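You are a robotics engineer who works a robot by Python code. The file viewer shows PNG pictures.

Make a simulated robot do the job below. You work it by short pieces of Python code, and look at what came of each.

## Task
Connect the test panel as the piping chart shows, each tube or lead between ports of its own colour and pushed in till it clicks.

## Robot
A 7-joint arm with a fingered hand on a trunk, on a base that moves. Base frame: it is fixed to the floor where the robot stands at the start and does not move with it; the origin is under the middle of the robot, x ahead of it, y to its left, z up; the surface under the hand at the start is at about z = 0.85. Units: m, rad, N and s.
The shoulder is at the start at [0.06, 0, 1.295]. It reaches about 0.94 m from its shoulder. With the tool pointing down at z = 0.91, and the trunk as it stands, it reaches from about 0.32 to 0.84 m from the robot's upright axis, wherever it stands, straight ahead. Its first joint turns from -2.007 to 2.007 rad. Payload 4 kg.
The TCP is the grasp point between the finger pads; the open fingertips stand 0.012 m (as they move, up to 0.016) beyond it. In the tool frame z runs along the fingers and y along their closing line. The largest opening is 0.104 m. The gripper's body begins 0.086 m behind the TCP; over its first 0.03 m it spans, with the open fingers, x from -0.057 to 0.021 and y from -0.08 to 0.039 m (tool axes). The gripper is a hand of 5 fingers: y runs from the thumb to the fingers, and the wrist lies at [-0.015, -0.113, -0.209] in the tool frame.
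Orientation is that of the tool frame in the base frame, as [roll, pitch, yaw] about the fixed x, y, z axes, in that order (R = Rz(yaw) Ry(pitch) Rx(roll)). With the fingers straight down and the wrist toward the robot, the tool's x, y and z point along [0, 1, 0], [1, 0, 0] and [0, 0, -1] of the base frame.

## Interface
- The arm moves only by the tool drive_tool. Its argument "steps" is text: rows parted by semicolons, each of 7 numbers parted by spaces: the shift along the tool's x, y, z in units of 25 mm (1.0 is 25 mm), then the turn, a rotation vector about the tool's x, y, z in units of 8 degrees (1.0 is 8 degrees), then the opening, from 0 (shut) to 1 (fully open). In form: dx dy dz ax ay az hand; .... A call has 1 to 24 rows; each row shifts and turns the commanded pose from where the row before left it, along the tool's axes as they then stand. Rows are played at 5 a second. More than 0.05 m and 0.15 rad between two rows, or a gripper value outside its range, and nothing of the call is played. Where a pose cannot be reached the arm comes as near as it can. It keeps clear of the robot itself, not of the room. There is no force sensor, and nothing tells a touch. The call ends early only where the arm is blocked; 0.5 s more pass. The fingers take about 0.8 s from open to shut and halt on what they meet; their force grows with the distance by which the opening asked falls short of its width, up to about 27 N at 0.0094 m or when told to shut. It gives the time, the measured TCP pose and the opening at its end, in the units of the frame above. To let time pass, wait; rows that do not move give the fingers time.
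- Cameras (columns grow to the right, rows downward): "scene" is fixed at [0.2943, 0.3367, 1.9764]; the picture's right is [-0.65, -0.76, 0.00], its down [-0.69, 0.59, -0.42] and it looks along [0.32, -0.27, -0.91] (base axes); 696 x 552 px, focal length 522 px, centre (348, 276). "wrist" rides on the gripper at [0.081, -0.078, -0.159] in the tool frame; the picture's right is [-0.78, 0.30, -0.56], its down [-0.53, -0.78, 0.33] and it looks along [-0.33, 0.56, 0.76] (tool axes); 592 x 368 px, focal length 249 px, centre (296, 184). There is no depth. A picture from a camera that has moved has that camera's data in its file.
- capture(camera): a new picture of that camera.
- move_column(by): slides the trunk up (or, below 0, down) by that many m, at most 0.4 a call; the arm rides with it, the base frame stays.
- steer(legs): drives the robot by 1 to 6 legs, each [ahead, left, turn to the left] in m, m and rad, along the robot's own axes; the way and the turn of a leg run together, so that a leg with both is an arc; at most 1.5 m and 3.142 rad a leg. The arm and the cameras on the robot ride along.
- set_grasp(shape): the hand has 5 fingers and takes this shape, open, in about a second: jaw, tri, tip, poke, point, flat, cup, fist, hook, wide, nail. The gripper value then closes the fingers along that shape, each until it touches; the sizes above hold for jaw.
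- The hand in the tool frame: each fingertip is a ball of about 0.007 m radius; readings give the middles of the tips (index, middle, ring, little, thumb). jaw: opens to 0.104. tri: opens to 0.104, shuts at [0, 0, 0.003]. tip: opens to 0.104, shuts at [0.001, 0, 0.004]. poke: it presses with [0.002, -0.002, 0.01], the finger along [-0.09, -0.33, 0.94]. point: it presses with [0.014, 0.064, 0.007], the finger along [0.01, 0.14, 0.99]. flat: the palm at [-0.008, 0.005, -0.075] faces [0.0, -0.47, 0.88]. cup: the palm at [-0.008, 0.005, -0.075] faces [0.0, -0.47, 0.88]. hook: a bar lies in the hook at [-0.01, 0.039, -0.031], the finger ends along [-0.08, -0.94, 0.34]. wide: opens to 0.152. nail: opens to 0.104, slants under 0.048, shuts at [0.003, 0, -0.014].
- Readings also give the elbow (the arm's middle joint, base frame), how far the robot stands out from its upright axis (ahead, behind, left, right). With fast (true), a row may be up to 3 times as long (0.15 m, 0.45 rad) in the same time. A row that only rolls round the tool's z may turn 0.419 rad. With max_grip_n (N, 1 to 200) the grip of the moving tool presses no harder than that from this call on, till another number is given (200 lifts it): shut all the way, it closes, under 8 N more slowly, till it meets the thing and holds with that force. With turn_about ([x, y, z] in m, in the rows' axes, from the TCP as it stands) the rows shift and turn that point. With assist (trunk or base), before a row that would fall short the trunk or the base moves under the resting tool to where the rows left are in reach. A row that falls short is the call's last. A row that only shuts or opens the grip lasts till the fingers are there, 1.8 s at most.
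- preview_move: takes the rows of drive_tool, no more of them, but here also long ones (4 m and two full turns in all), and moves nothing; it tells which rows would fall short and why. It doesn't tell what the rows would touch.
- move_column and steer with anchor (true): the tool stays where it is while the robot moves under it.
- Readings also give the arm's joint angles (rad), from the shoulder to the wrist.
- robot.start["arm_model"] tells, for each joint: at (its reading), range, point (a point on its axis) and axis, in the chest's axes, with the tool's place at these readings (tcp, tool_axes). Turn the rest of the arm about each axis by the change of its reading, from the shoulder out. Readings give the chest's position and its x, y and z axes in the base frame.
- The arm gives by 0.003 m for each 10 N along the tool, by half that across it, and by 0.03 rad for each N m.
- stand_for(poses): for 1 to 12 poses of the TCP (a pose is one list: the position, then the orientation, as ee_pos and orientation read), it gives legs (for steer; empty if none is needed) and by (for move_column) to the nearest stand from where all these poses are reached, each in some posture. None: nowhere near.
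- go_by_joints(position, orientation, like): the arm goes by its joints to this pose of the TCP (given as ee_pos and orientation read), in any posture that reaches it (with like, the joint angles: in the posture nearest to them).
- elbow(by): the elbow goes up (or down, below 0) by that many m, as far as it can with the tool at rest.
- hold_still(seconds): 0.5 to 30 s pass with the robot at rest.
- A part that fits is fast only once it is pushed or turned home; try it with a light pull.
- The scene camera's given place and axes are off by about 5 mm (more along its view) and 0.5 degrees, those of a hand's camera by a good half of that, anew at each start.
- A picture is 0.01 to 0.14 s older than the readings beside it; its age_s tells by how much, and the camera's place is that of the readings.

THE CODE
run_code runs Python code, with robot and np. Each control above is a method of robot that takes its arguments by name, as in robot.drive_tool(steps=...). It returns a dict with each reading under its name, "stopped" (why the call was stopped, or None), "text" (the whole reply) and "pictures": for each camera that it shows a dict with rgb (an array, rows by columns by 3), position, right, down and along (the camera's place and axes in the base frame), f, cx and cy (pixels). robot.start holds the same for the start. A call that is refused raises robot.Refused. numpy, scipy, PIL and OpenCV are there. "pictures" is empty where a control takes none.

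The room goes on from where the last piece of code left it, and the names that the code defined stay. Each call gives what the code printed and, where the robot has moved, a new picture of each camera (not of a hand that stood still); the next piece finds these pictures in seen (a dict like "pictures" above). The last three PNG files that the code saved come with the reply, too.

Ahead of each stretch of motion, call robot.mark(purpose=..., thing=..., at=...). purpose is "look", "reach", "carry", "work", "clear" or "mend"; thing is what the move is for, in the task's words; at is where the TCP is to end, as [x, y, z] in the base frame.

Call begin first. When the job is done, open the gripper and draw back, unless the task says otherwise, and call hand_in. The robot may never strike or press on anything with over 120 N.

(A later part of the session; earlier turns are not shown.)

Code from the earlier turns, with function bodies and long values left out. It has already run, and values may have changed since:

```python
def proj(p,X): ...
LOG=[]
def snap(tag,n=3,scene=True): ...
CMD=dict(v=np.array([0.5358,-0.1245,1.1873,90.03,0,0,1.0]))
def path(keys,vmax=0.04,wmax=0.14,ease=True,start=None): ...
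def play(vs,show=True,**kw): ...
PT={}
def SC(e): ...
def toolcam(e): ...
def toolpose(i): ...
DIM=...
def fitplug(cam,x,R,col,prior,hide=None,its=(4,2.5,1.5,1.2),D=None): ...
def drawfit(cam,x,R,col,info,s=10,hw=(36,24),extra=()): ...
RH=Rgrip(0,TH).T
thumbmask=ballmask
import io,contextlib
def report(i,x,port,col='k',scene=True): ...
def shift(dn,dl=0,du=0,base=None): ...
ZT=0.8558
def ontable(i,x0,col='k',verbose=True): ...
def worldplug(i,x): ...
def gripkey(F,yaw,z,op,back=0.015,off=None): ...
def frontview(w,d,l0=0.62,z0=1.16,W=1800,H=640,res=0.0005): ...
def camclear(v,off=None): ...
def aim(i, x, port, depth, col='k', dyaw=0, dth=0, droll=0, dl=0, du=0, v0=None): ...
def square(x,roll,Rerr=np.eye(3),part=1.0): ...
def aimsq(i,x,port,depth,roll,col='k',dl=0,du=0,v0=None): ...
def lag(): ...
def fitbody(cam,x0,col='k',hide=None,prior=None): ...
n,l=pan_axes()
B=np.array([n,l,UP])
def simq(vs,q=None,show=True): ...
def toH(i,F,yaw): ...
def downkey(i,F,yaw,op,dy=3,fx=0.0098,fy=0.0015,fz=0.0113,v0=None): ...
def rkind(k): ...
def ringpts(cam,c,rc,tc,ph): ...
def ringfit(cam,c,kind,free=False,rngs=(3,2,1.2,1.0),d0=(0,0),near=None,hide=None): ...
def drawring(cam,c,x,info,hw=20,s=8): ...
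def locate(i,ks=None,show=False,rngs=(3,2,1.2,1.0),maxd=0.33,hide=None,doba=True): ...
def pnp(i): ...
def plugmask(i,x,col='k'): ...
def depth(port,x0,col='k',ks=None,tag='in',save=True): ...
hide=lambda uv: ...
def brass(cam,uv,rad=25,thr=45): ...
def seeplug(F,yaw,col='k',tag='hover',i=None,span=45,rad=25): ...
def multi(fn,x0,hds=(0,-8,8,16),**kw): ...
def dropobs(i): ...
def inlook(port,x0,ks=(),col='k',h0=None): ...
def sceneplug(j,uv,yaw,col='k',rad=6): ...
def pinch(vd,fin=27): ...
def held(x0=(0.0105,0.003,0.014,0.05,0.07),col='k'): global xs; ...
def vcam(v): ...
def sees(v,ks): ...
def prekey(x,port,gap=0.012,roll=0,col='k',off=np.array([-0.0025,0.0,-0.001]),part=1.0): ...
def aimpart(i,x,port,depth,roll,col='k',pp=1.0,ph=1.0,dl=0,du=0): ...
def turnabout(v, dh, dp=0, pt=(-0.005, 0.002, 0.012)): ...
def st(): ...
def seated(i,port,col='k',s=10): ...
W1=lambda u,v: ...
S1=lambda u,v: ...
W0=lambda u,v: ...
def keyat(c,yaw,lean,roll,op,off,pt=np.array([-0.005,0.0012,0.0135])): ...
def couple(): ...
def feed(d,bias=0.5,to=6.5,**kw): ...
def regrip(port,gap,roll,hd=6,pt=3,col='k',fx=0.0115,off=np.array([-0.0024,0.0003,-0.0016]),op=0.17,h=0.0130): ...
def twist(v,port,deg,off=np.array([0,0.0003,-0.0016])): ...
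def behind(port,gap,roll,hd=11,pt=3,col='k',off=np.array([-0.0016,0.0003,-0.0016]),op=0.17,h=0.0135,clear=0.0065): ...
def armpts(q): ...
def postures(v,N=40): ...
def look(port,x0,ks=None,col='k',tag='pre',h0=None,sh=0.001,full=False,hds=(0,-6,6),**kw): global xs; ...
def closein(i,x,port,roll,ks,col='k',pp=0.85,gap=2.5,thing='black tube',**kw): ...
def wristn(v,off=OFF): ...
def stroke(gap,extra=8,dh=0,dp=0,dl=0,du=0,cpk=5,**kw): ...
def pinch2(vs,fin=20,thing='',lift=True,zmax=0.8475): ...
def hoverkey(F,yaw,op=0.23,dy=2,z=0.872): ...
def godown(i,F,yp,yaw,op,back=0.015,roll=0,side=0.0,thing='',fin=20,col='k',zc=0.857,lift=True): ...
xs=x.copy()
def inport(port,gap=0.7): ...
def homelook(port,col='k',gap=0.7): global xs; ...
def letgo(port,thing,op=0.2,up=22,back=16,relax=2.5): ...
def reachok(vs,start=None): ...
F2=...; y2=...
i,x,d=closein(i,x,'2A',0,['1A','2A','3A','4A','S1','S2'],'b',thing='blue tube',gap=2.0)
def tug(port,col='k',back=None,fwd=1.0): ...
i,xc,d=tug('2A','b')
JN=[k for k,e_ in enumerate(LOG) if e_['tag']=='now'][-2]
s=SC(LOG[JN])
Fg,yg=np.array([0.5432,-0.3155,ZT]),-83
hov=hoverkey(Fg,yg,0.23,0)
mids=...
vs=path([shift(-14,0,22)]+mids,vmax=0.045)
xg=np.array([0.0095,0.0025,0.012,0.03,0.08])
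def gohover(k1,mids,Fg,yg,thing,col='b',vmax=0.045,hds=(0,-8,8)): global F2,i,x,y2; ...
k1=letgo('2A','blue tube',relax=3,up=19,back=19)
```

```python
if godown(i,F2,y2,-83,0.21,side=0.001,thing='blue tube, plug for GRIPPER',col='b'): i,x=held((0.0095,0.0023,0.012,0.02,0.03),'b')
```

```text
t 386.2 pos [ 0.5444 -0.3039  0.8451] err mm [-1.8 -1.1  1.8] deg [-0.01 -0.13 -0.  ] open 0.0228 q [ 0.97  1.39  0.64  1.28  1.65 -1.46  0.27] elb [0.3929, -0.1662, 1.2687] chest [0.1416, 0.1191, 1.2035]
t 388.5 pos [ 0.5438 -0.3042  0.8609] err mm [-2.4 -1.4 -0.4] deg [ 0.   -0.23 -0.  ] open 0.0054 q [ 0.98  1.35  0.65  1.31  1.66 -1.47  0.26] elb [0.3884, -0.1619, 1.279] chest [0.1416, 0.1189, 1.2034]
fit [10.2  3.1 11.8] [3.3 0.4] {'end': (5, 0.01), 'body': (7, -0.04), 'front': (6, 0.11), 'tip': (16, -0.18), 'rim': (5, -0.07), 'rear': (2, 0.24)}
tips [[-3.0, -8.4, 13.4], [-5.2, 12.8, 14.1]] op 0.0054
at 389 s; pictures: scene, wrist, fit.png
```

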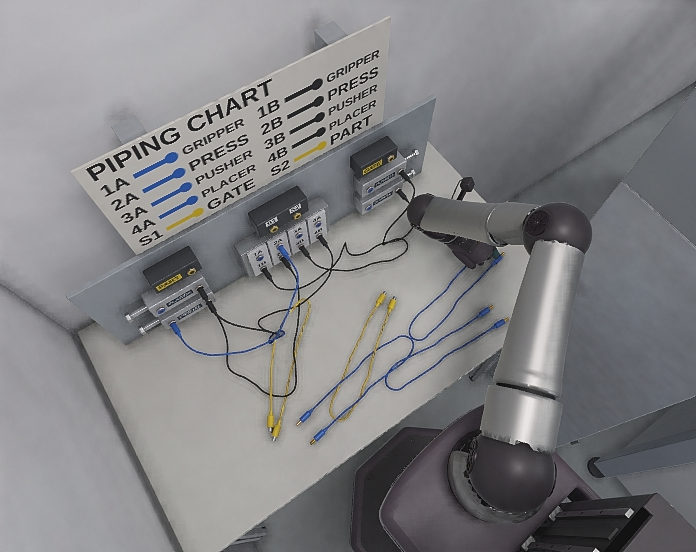

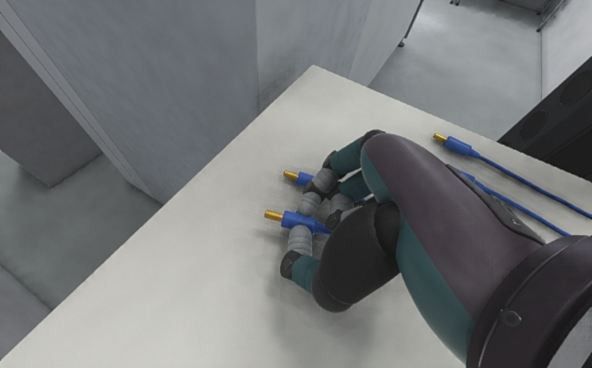

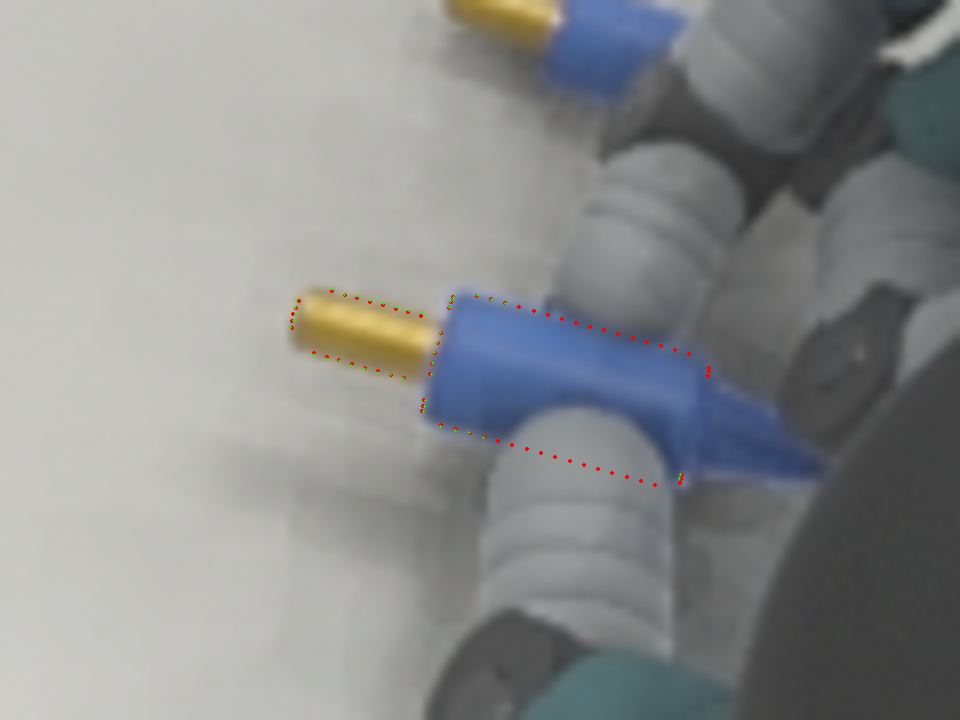

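```python
def carry(port,x,keys,roll,ks,col='b',gap=0.007,thing='',dp=3.0,vmax=0.04,lead=(-22,0,2),fin=20):
    xg=x.copy(); xg[4]+=np.radians(dp)
    pk=prekey(xg,port,gap,roll,col); vs=path(list(keys)+[shift(*lead,base=pk),pk],vmax=vmax)
    cc=min(camclear(v) for v in vs+[shift(gap*1e3+17,base=pk)]); print('camera room',cc,'wrist',max(wristn(v)[0] for v in vs),'q',simq(vs,show=False)[-1].round(2))
    if cc<6 or not reachok(vs+[shift(gap*1e3+22,base=pk)]): return None,x,None
    robot.mark(purpose='carry',thing=thing,at=[float(a) for a in pk[:3]])
    play(vs,max_grip_n=fin); return look(port,xg,ks,col,sh=0.0015,hds=(0,-6,6))
i,x,d=carry('RlA',x,[[0.548,-0.295,0.89,-79,30,0,0],[0.60,-0.205,0.945,-45,29,0,0],[0.675,-0.135,0.945,-14,27,0,0]],0,['RlA','RuA'],thing='blue tube to the GRIPPER cylinder')
```

```text
camera room 31.3 wrist 0.657 q [ 0.56  1.08  0.4   1.57  1.36 -0.84 -0.17]
t 391.9 pos [ 0.7487 -0.1445  0.903 ] err mm [-1.1 -1.8 -1.3] deg [ 0.14  0.02 -0.23] open 0.0049 q [ 0.79  1.21  0.73  1.58  1.16 -1.07 -0.26] elb [0.4297, -0.1125, 1.3291] chest [0.1419, 0.1195, 1.2034]
fit [10.2  2.7 12.6] [0.3 4.2] {'end': (5, 0.03), 'body': (7, 0.04), 'front': (3, 0.09), 'tip': (14, -0.12), 'rim': (5, 0.02), 'rear': (3, 0.02)}
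resid {'RlA': [0.0, 0.2], 'RuA': [0.1, -0.2]} nz [ 1.6 -0.3 -0.4  0.2 -0.3  0. ]
tip end - hole (in, left, up) mm [-7.5 -1.7  0.7]  heading/pitch deg [-3.2  0.8]
 with own rim: [-7.5 -1.6  0.7]
 tips [[-2.4, -7.9, 13.1], [-5.2, 12.8, 14.1]] height at pinch 11.6 op 0.0049 lag [-0.9 -1.9 -1.3]
at 392 s; pictures: scene, wrist, fit.png
```

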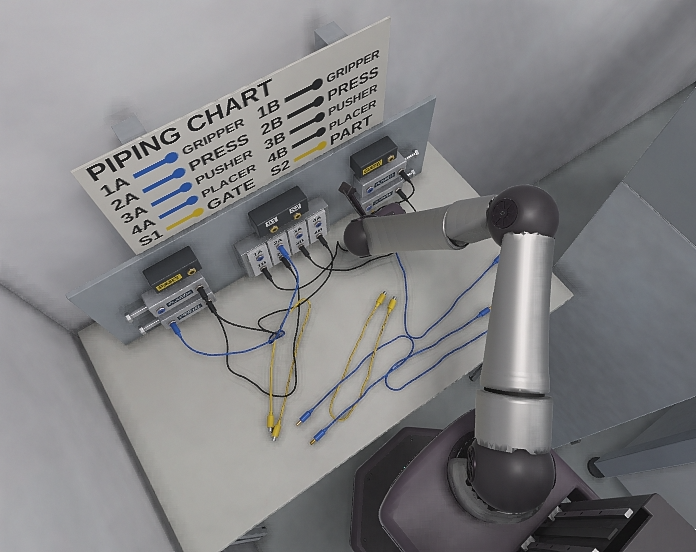

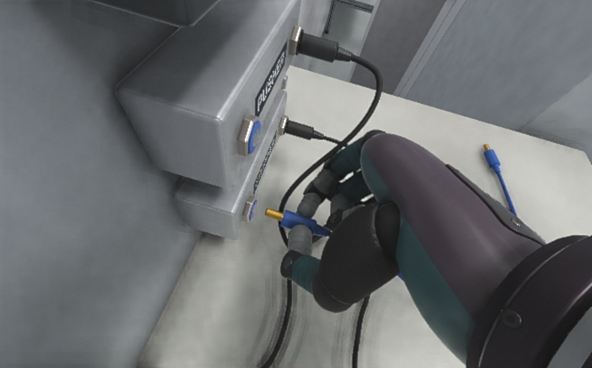

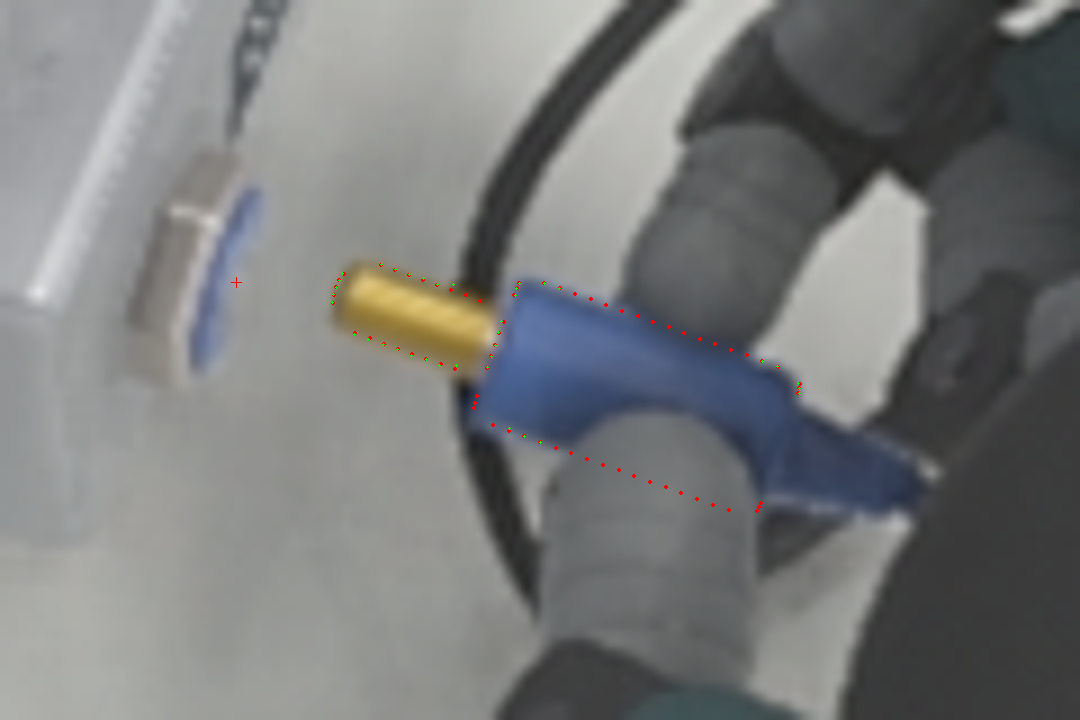

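```python
i,x,d=closein(i,x,'RlA',0,['RlA','RuA'],'b',thing='blue tube',gap=2.0)
```

```text
[ 0.7554 -0.1429  0.9036 -6.3023 26.467   0.      0.    ] camera room 35.1
fit [10.3  2.7 12.6] [0.6 4.6] {'end': (5, -0.01), 'body': (8, 0.06), 'front': (3, -0.03), 'tip': (13, -0.04), 'rim': (5, 0.04), 'rear': (3, -0.04)}
resid {'RlA': [-0.1, 0.1], 'RuA': [0.1, 0.0]} nz [ 0.2  1.  -0.1  0.4  0.1 -0.1]
tip end - hole (in, left, up) mm [-1.7  0.3 -0.1]  heading/pitch deg [0.2 1.1]
 with own rim: [-1.7  0.4 -0.1]
 tips [[-2.4, -7.9, 13.1], [-5.8, 13.0, 14.6]] height at pinch 11.4 op 0.0049 lag [-1.8 -1.9 -1.4]
at 393 s; pictures: scene, wrist, fit.png
```

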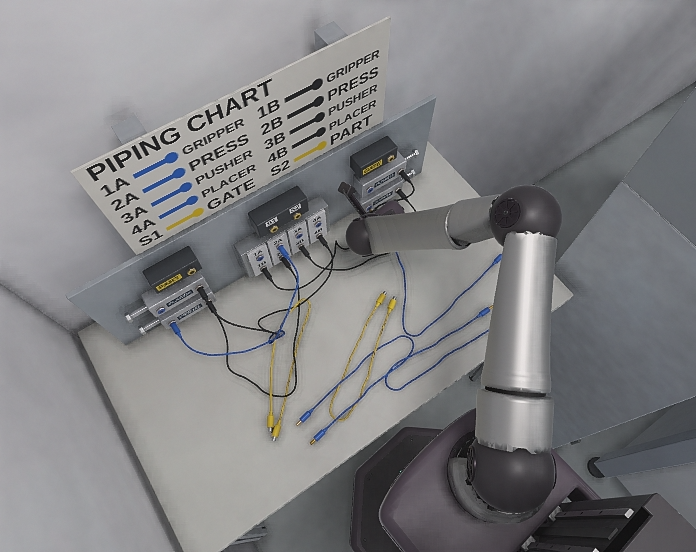

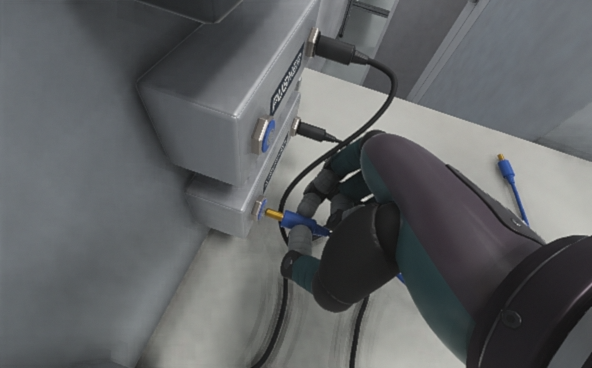

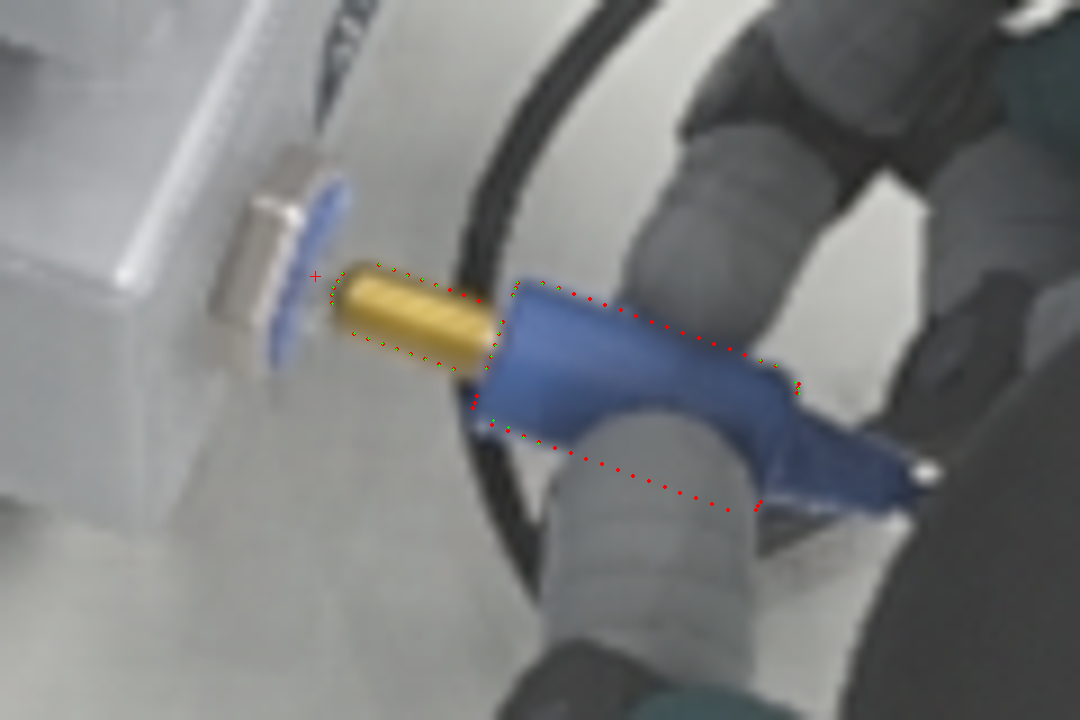

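```python
feed(d,bias=0.3,to=5.0,show=False); st()
i,xb,d=inlook('RlA',x,col='b')
```

```text
lag [-3.  -2.  -0.3] pos [770.1 -63.3 902.8] tips [[-2.4, -7.9, 13.1], [-5.8, 13.0, 14.6]] op 0.0049
in hand [ 9.9  3.  12.6] [2.1 5.9] tips [[-2.4, -7.9, 13.1], [-5.8, 13.0, 14.6]] lag [-3.  -2.  -0.3] op 0.0049
tip end - hole (in, left, up) mm [3.2 0.2 1.5]  heading/pitch deg [1.8 2.4]
body gap mm 10.2
at 394 s; pictures: scene, wrist, fit.png
```

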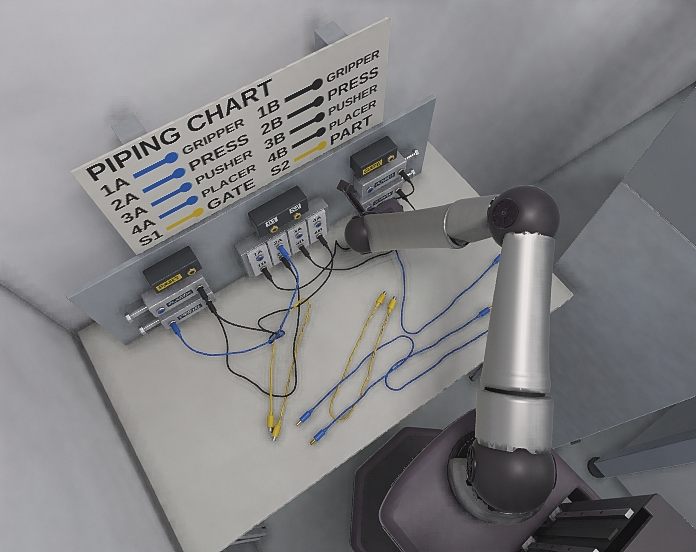

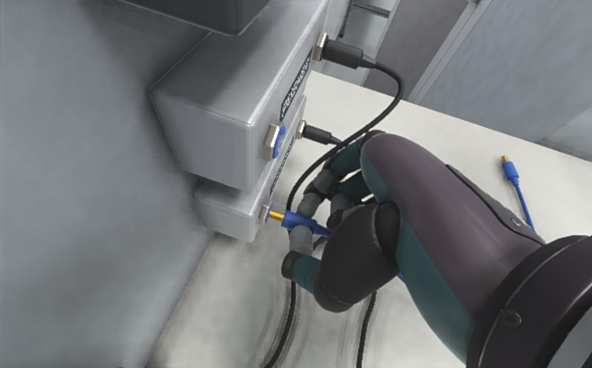

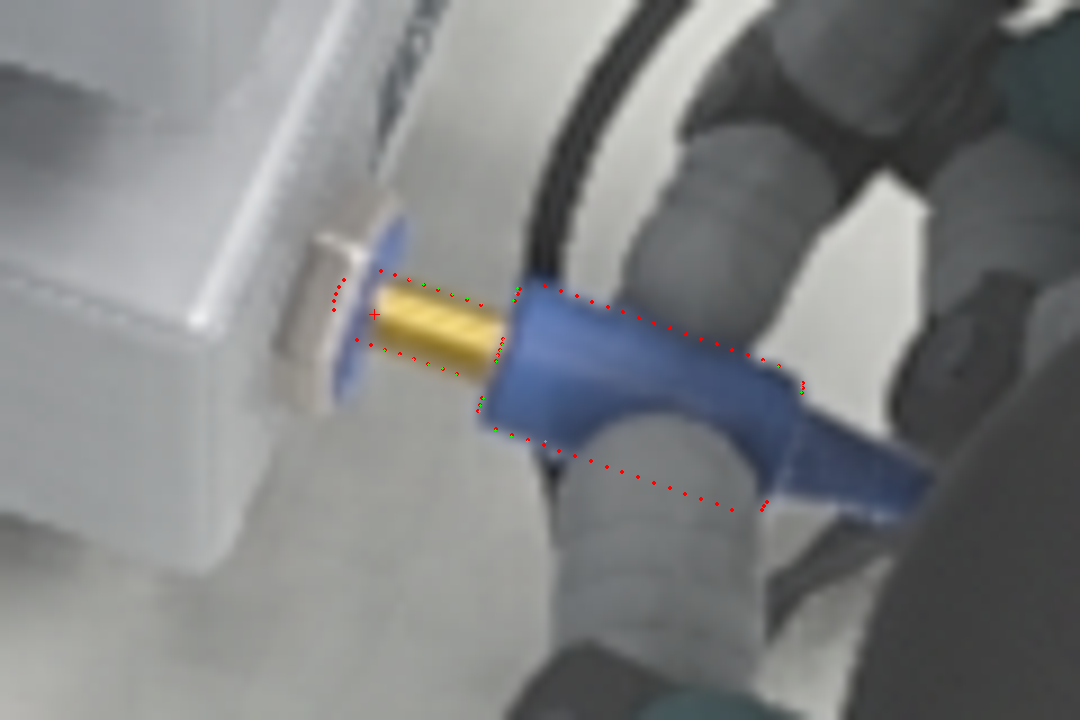

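```python
def seatlook(port,col,xb,h0=None):
    # fit from a few starting gaps and keep the best
    global xs
    e=snap('in'+port); i=len(LOG)-1; tc=toolcam(e); p,R=toolpose(i); tm=thumbmask(e); Pt=R.T@(PT[port]-p); nt=R.T@n
    u0=proj(tc,Pt); dn=proj(tc,Pt-0.005*nt)-u0; sc=np.linalg.norm(dn)/5; dn/=np.linalg.norm(dn)
    hide=lambda uv: tm(uv)|((uv-u0)@dn<1.5*sc); h0=xs[2] if h0 is None else h0; best=None
    for g in (0.7,3,5.5):
        for dy_ in (0,-0.0012):
            x0=inport(port,g); x0[2]=h0+0.0105*np.sin(x0[4]); x0[1]=0.0015+dy_+(x0[0]+0.005)*np.sin(x0[3])*0.6
            try: x,info=fitplug(tc,x0,RH,col,lambda x:[(x[2]-0.0105*np.sin(x[4])-h0)/0.0007,(x[4]-x0[4])/0.03,(x[0]-x0[0])/0.01,(x[1]-x0[1])/0.01,(x[3]-x0[3])/0.3],hide,its=(5,3,2,1.5,1.2))
            except Exception as ex: continue
            s_=len(info['m'])-15*np.mean([abs(v[1]) for v in info['res'].values()] or [9])
            if best is None or s_>best[0]: best=(s_,x,info)
    _,x,info=best
    print('in hand',(x[:3]*1e3).round(1),np.degrees(x[3:]).round(1),{str(k):v[0] for k,v in info['res'].items()},'tips',(e['tips'][[0,4]]@RH*1e3).round(1).tolist(),'lag',lag(),'op',e['op'])
    d,F,a=report(i,x,port,col,False); print('body gap mm',round((DIM[col]['lt']-d[0])*1e3,1))
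    drawfit(tc,x,RH,col,info,s=9,hw=(60,40),extra=[Pt]).save('fit.png'); return i,x,d
print(couple())
stroke(10.2,8.5,dh=3,dp=1.5,dl=0.3,du=0.2,cpk=7)
i,xb,d=seatlook('RlA','b',xb)
```

```text
[-0.0004 -0.3329]
lag [-10.9  -2.9   0.7] pos [780.4 -63.1 902. ] tips [[-2.4, -7.9, 13.1], [-11.3, 12.6, 12.4]] op 0.005
in hand [ 3.4  1.8 10.4] [6.2 7. ] {'body': 8, 'front': 3, 'tip': 6, 'rim': 5, 'rear': 3} tips [[-2.4, -7.9, 13.1], [-11.3, 12.6, 12.4]] lag [-10.9  -2.9   0.7] op 0.005
tip end - hole (in, left, up) mm [ 6.2 -0.9 -1.7]  heading/pitch deg [2.7 1.6]
body gap mm 7.3
at 396 s; pictures: scene, wrist, fit.png
```

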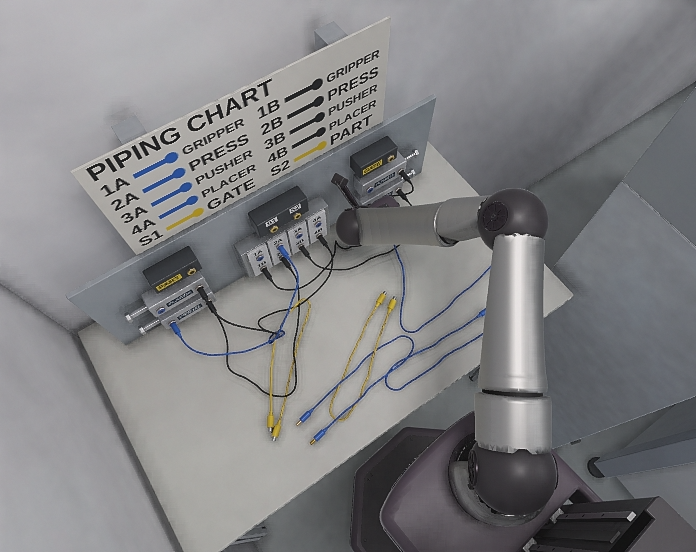

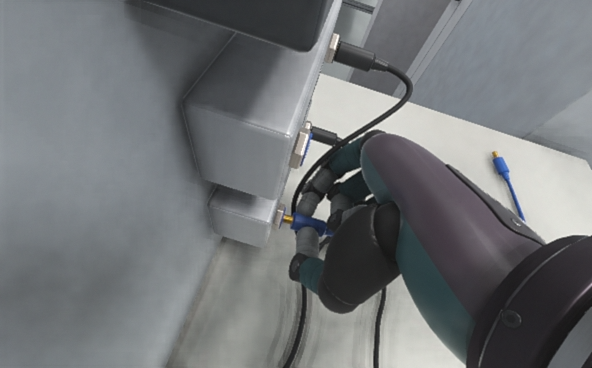

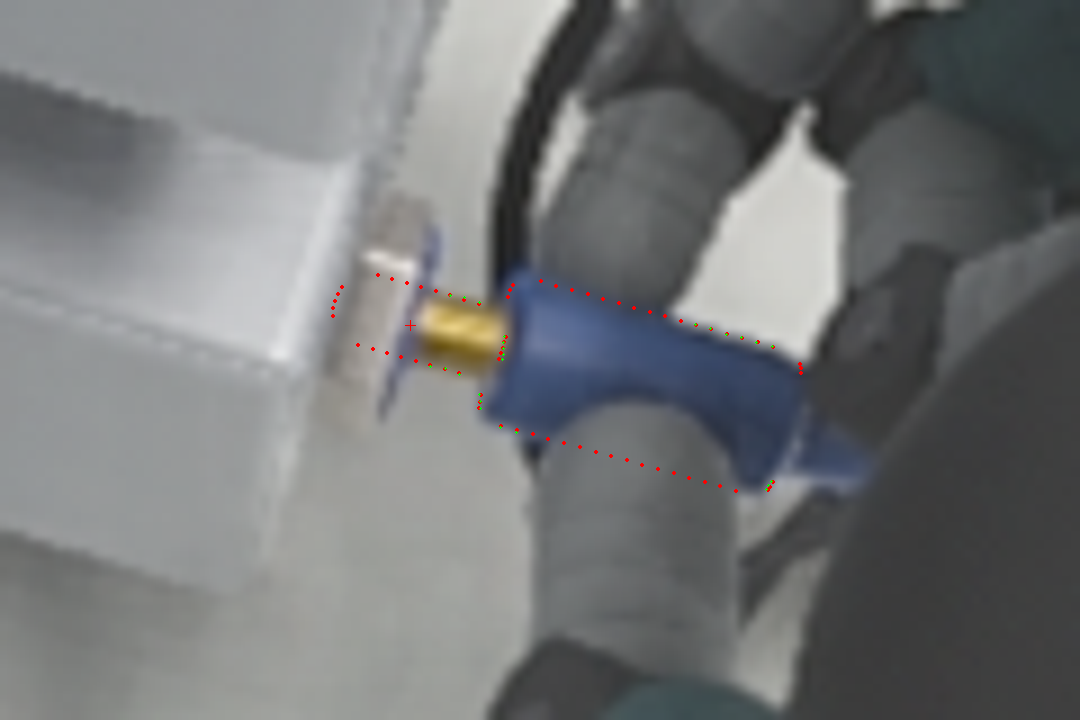

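```python
b=CMD['v'].copy()
k1=shift(0,0.8,-0.8,base=turnabout(b,3,pt=(-0.007,0.002,0.012))); k2=shift(1.0,1.6,-1.7,base=turnabout(b,6,pt=(-0.007,0.002,0.012))); k3=shift(2.0,0.2,-0.5,base=k2)
play([k1,k2,k3],show=False,max_grip_n=22); st()
i,xb,d=seatlook('RlA','b',xb,h0=0.0105)
```

```text
lag [-12.3  -3.8   1.4] pos [781.8 -63.  900.5] tips [[-3.9, -7.8, 13.9], [-11.6, 11.4, 12.5]] op 0.0049
in hand [1.  1.2 9.5] [10.7  6.4] {'body': 8, 'front': 3, 'tip': 3, 'rim': 5, 'rear': 3} tips [[-3.9, -7.8, 13.9], [-11.6, 11.4, 12.5]] lag [-12.3  -3.8   1.4] op 0.0049
tip end - hole (in, left, up) mm [ 7.2 -1.2 -4.1]  heading/pitch deg [1.  1.3]
body gap mm 6.3
at 397 s; pictures: scene, wrist, fit.png
```

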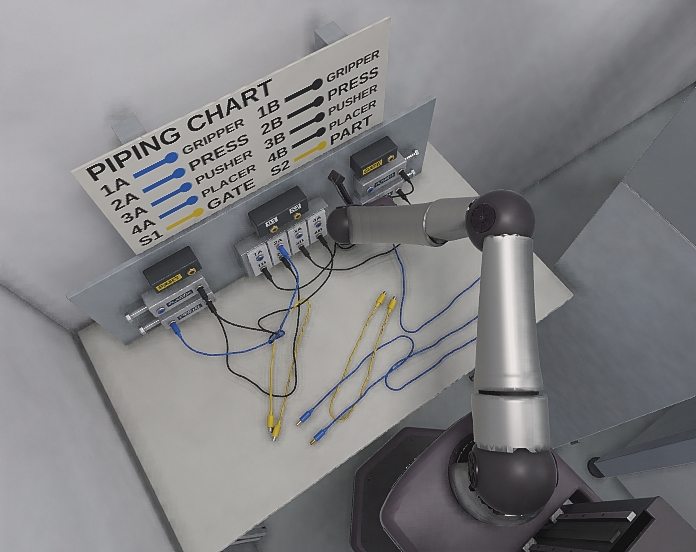

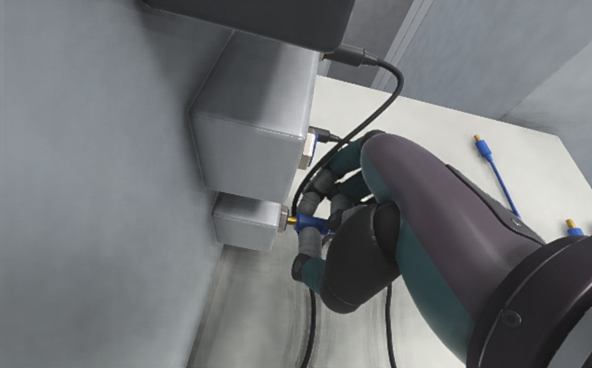

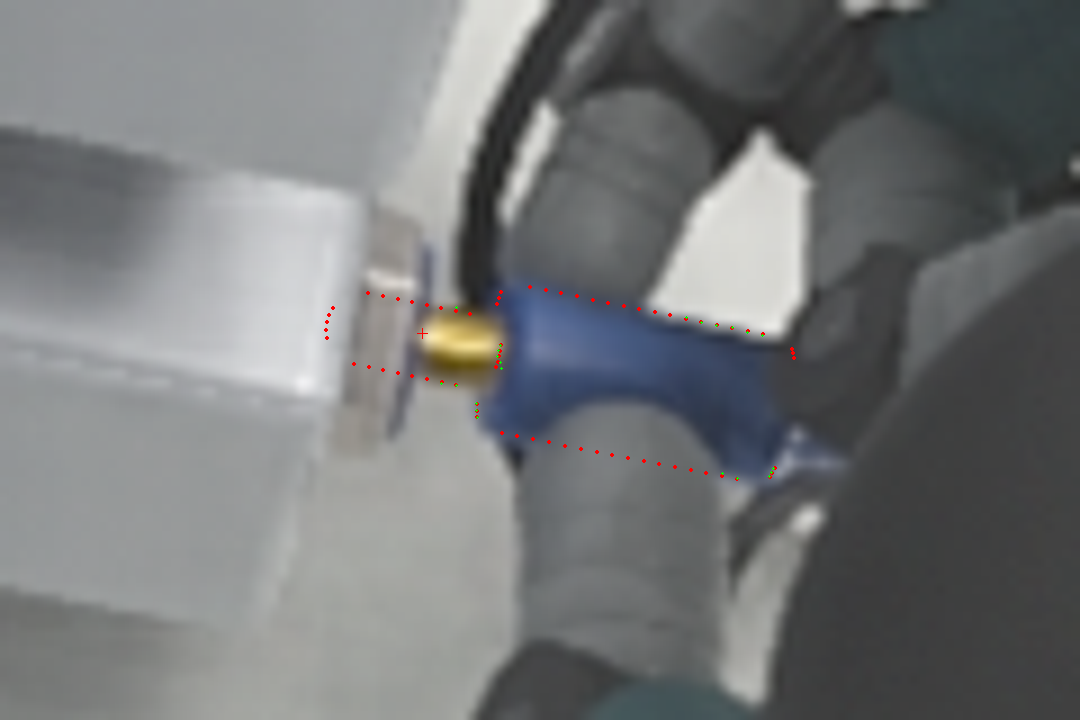

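```python
lg=np.array(lag()); u=shift(lg[0]+1.0,lg[1]+1.9,lg[2]+1.0); uo=u.copy(); uo[6]=0.18
vb,xt=behind('RlA',6.3,0,hd=11,clear=0.0015,h=0.0125,col='b',off=np.array([-0.0016,-0.0012,-0.0010]),op=0.18); vb=shift(2.5,base=vb)
print(((vb-uo)[:3]@B.T*1e3).round(1),(vb-uo)[3:6].round(1),vb.round(4))
robot.mark(purpose='mend',thing='blue tube: grip anew to press it home in the GRIPPER port',at=[float(a) for a in vb[:3]])
play([(u+CMD['v'])/2,u],show=False); play([uo],show=False,max_grip_n=200); play(path([vb],vmax=0.008),show=False); st()
x0=inport('RlA',6.3); i,xb,d=inlook('RlA',x0,(),'b',h0=x0[2]-0.0105*np.sin(x0[4]))
```

```text
[-16.3   1.    1.2] [-1.9  1.9  0.7] [  0.7556  -0.1423   0.9027 -17.1653  26.944    0.       0.18  ]
lag [-2.3 -1.8 -1.3] pos [764.2 -62.  901.4] tips [[-3.8, -17.3, 13.3], [-5.8, 17.3, 13.5]] op 0.0191
in hand [18.2  6.5 14.2] [11.1  5. ] tips [[-3.8, -17.3, 13.3], [-5.8, 17.3, 13.5]] lag [-2.3 -1.8 -1.3] op 0.0191
tip end - hole (in, left, up) mm [6.7 0.6 0.9]  heading/pitch deg [0.3 1.6]
body gap mm 6.8
at 400 s; pictures: scene, wrist, fit.png
```

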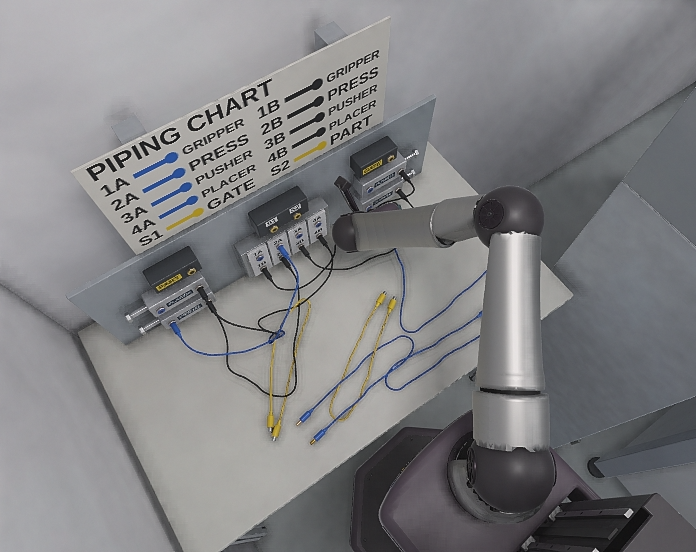

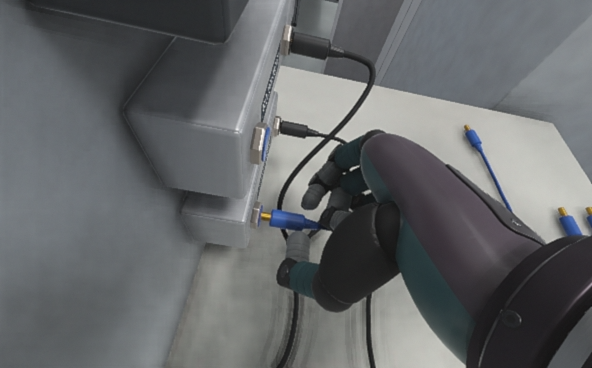

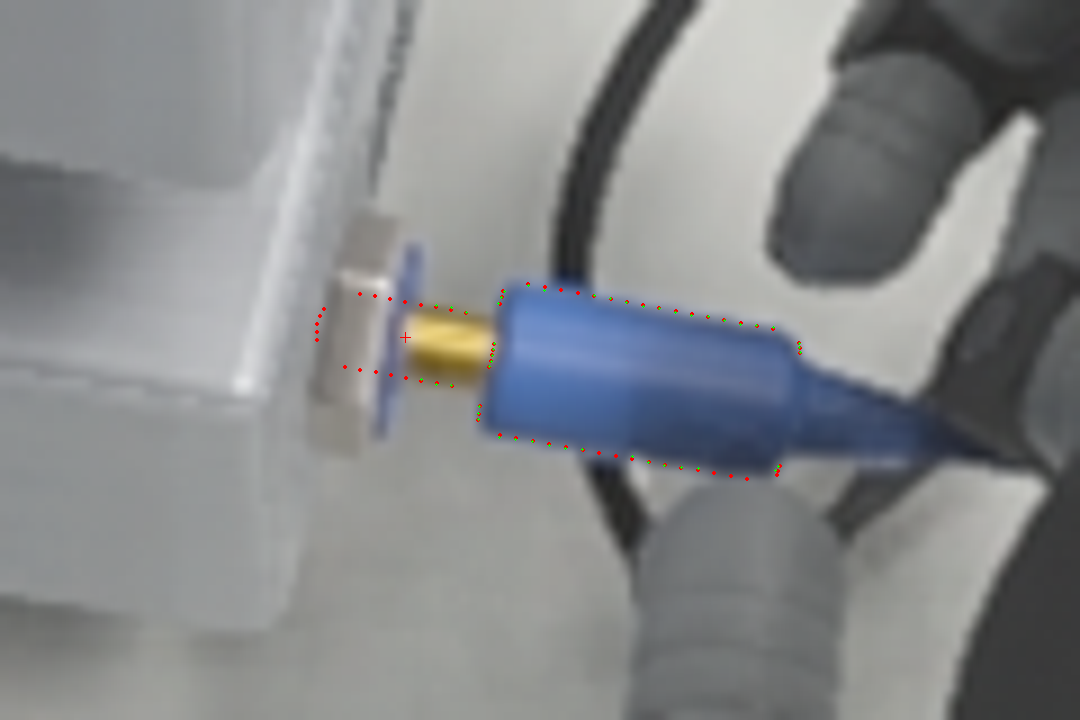

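```python
v=shift(0.8,0.2,0); vc=v.copy(); vc[6]=0
play([v],show=False); play([vc],show=False,max_grip_n=27); st()
x0=xb.copy(); x0[0]-=0.001; i,xb,d=inlook('RlA',x0,(),'b',h0=0.0125)
```

```text
lag [-1.9 -1.  -1.2] pos [765.4 -60.9 901.5] tips [[-3.0, -9.0, 13.6], [-4.8, 13.2, 15.1]] op 0.0067
in hand [17.3  5.  13.6] [7.3 4.5] tips [[-3.0, -9.0, 13.6], [-4.8, 13.2, 15.1]] lag [-1.9 -1.  -1.2] op 0.0067
tip end - hole (in, left, up) mm [6.2 0.6 1.2]  heading/pitch deg [-3.7  1.3]
body gap mm 7.3
at 402 s; pictures: scene, wrist, fit.png
```

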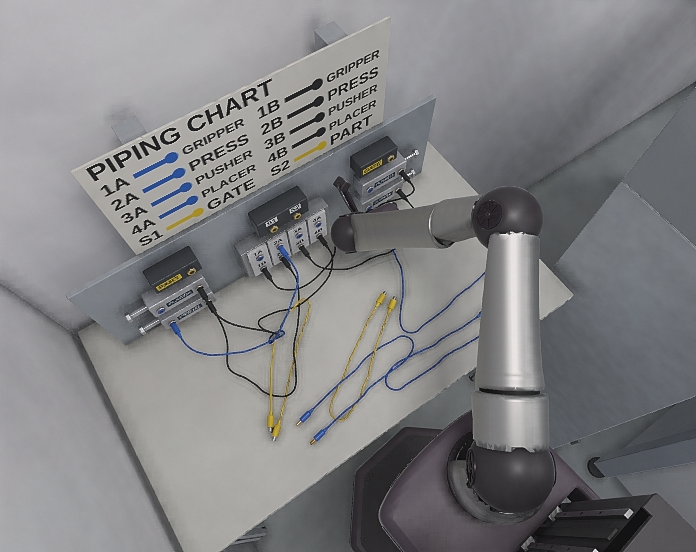

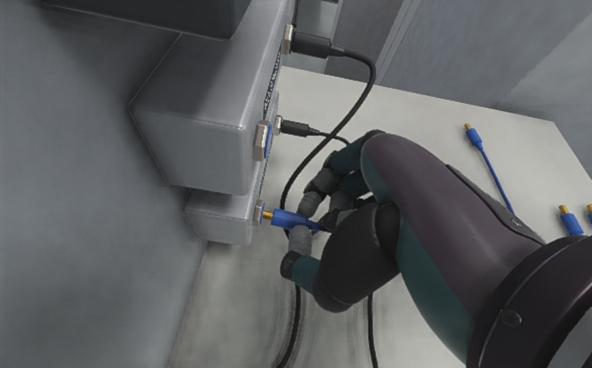

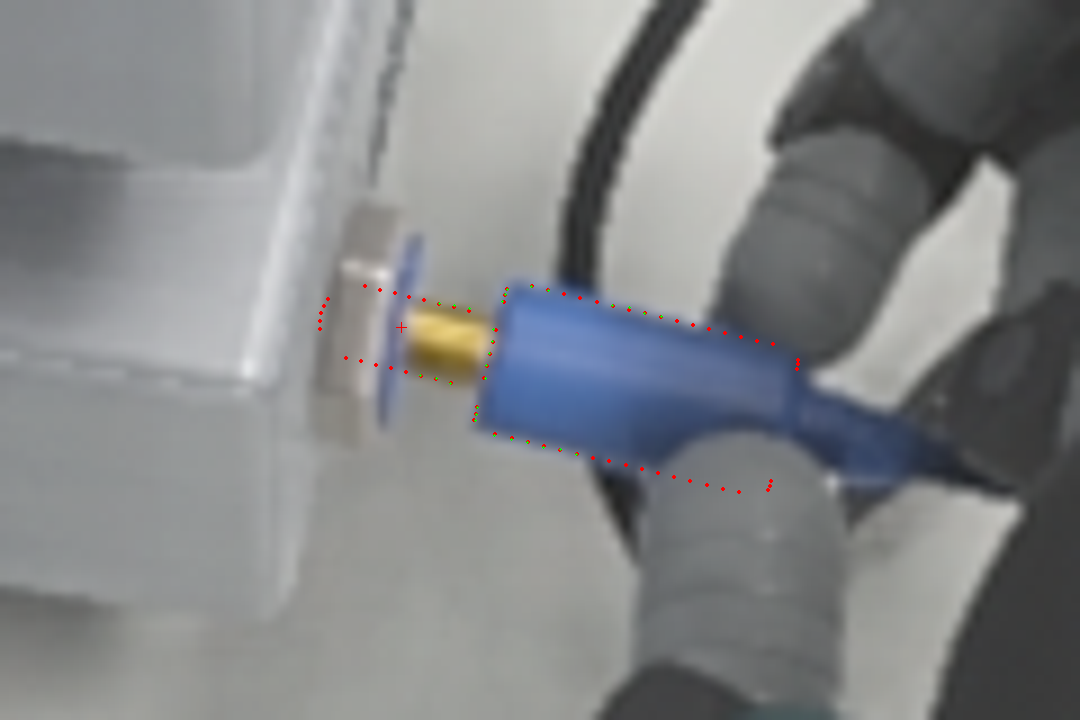

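```python
robot.mark(purpose='work',thing='blue tube into the GRIPPER port',at=[float(a) for a in shift(9)[:3]])
stroke(7.0,10,dl=-0.3,du=-0.3,cpk=8)
i,xb,d=seatlook('RlA','b',xb,h0=0.0122)
```

```text
lag [-11.   -2.5  -1.6] pos [773.3 -63.  898.2] tips [[-4.4, -9.1, 15.4], [-10.4, 11.3, 13.4]] op 0.0071
in hand [10.9  4.1 13.9] [9.6 5.5] {'body': 10, 'front': 6, 'tip': 3, 'rim': 5, 'rear': 3} tips [[-4.4, -9.1, 15.4], [-10.4, 11.3, 13.4]] lag [-11.   -2.5  -1.6] op 0.0071
tip end - hole (in, left, up) mm [ 8.3 -0.4 -1.4]  heading/pitch deg [-1.5  2.2]
body gap mm 5.2
at 403 s; pictures: scene, wrist, fit.png
```

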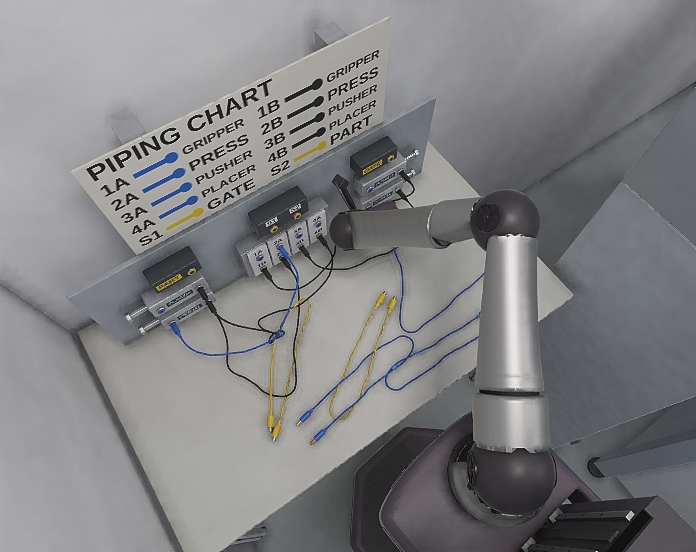

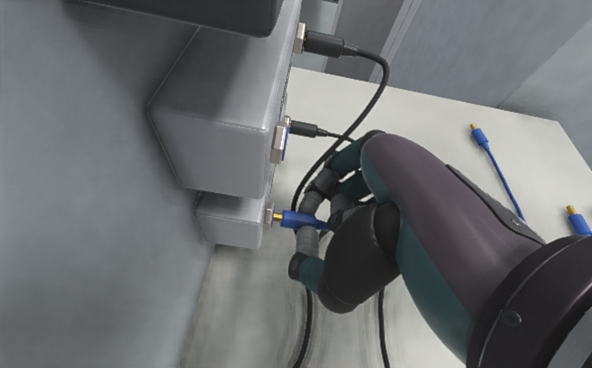

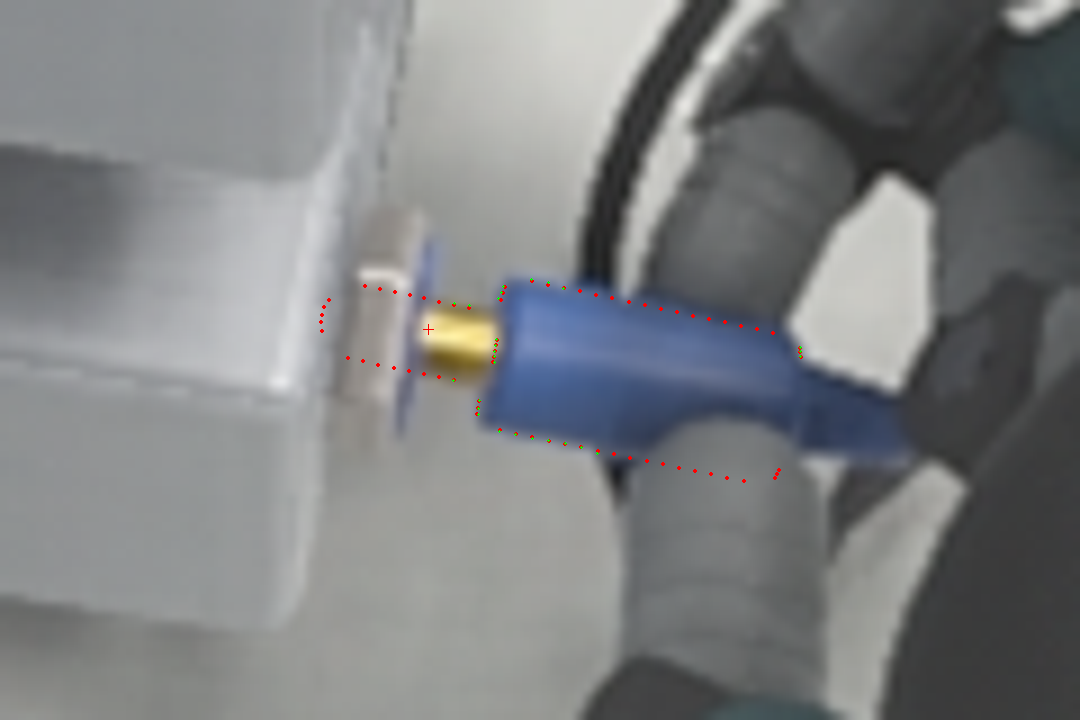

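```python
play([shift(1.0,-0.3,-1.5),shift(2.5,-0.5,-2.6),shift(4.0,-0.5,-3.0)],show=False); st()
i,xb,d=seatlook('RlA','b',xb,h0=0.0135)
```

```text
lag [-12.6  -1.    0.7] pos [775.7 -61.9 897.5] tips [[-4.4, -9.1, 15.4], [-11.8, 10.1, 14.7]] op 0.0077
in hand [ 8.3  3.5 14.4] [11.6  4.8] {'body': 8, 'front': 6, 'tip': 2, 'rim': 5, 'rear': 3} tips [[-4.4, -9.1, 15.4], [-11.8, 10.1, 14.7]] lag [-12.6  -1.    0.7] op 0.0077
tip end - hole (in, left, up) mm [ 8.4 -0.4 -2.2]  heading/pitch deg [0.1 1.7]
body gap mm 5.0
at 404 s; pictures: scene, wrist, fit.png
```

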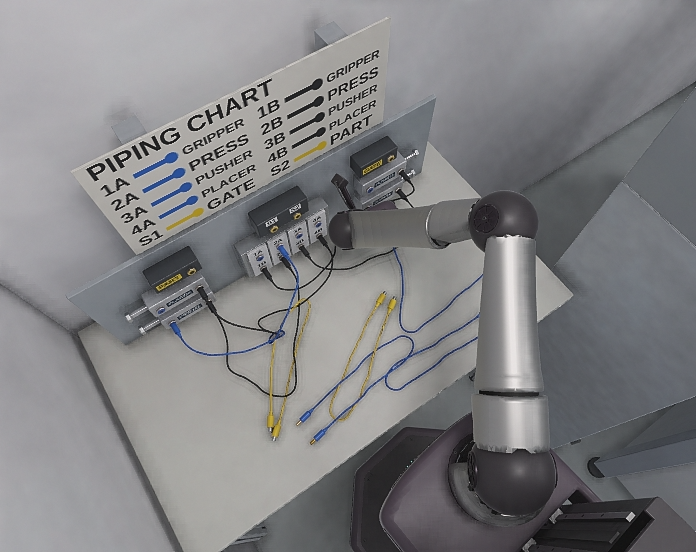

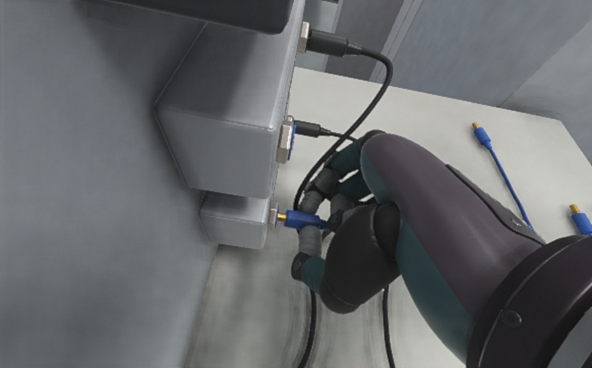

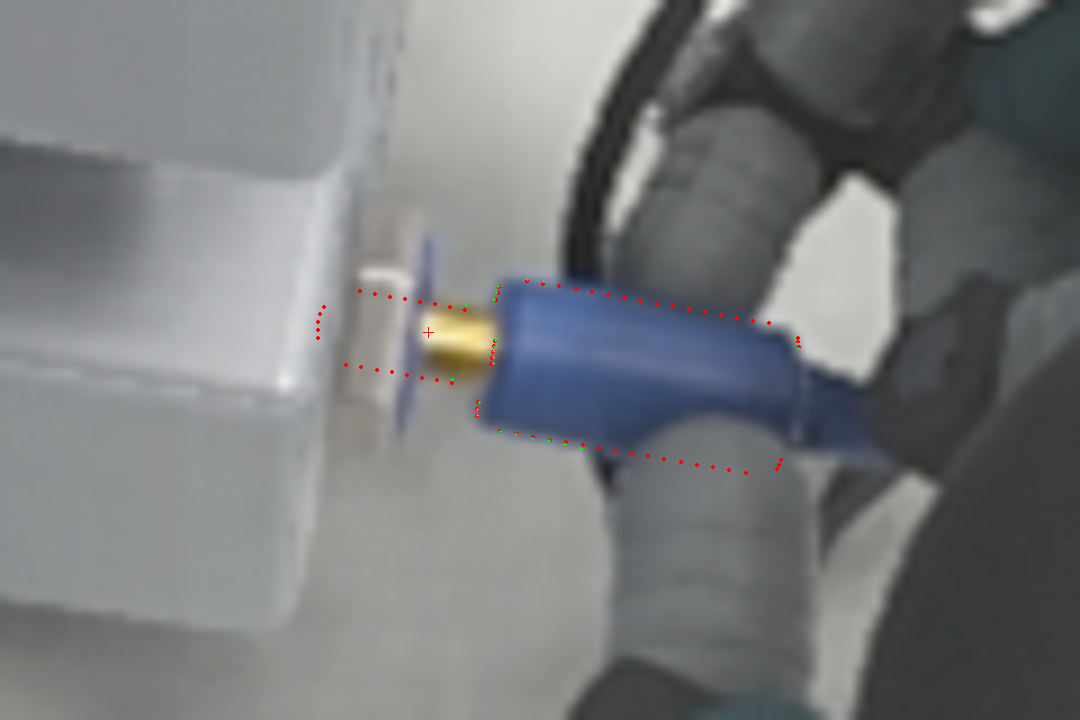

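```python
play([shift(0.3,0,1.8),shift(0.8,0,3.6),shift(1.5,0,5.0),shift(2.5,0,6.0)],show=False); st()
i,xb,d=seatlook('RlA','b',xb,h0=0.0122)
```

```text
lag [-13.2  -3.   -2.9] pos [777.6 -64.  899.9] tips [[-4.4, -9.1, 15.4], [-14.2, 10.1, 13.8]] op 0.0067
in hand [ 6.9  3.9 12. ] [16.9  0.3] {'rim': 5, 'front': 6, 'rear': 3, 'body': 9} tips [[-4.4, -9.1, 15.4], [-14.2, 10.1, 13.8]] lag [-13.2  -3.   -2.9] op 0.0067
tip end - hole (in, left, up) mm [ 9.9  0.5 -2.9]  heading/pitch deg [ 5.4 -2.9]
body gap mm 3.6
at 405 s; pictures: scene, wrist, fit.png
```

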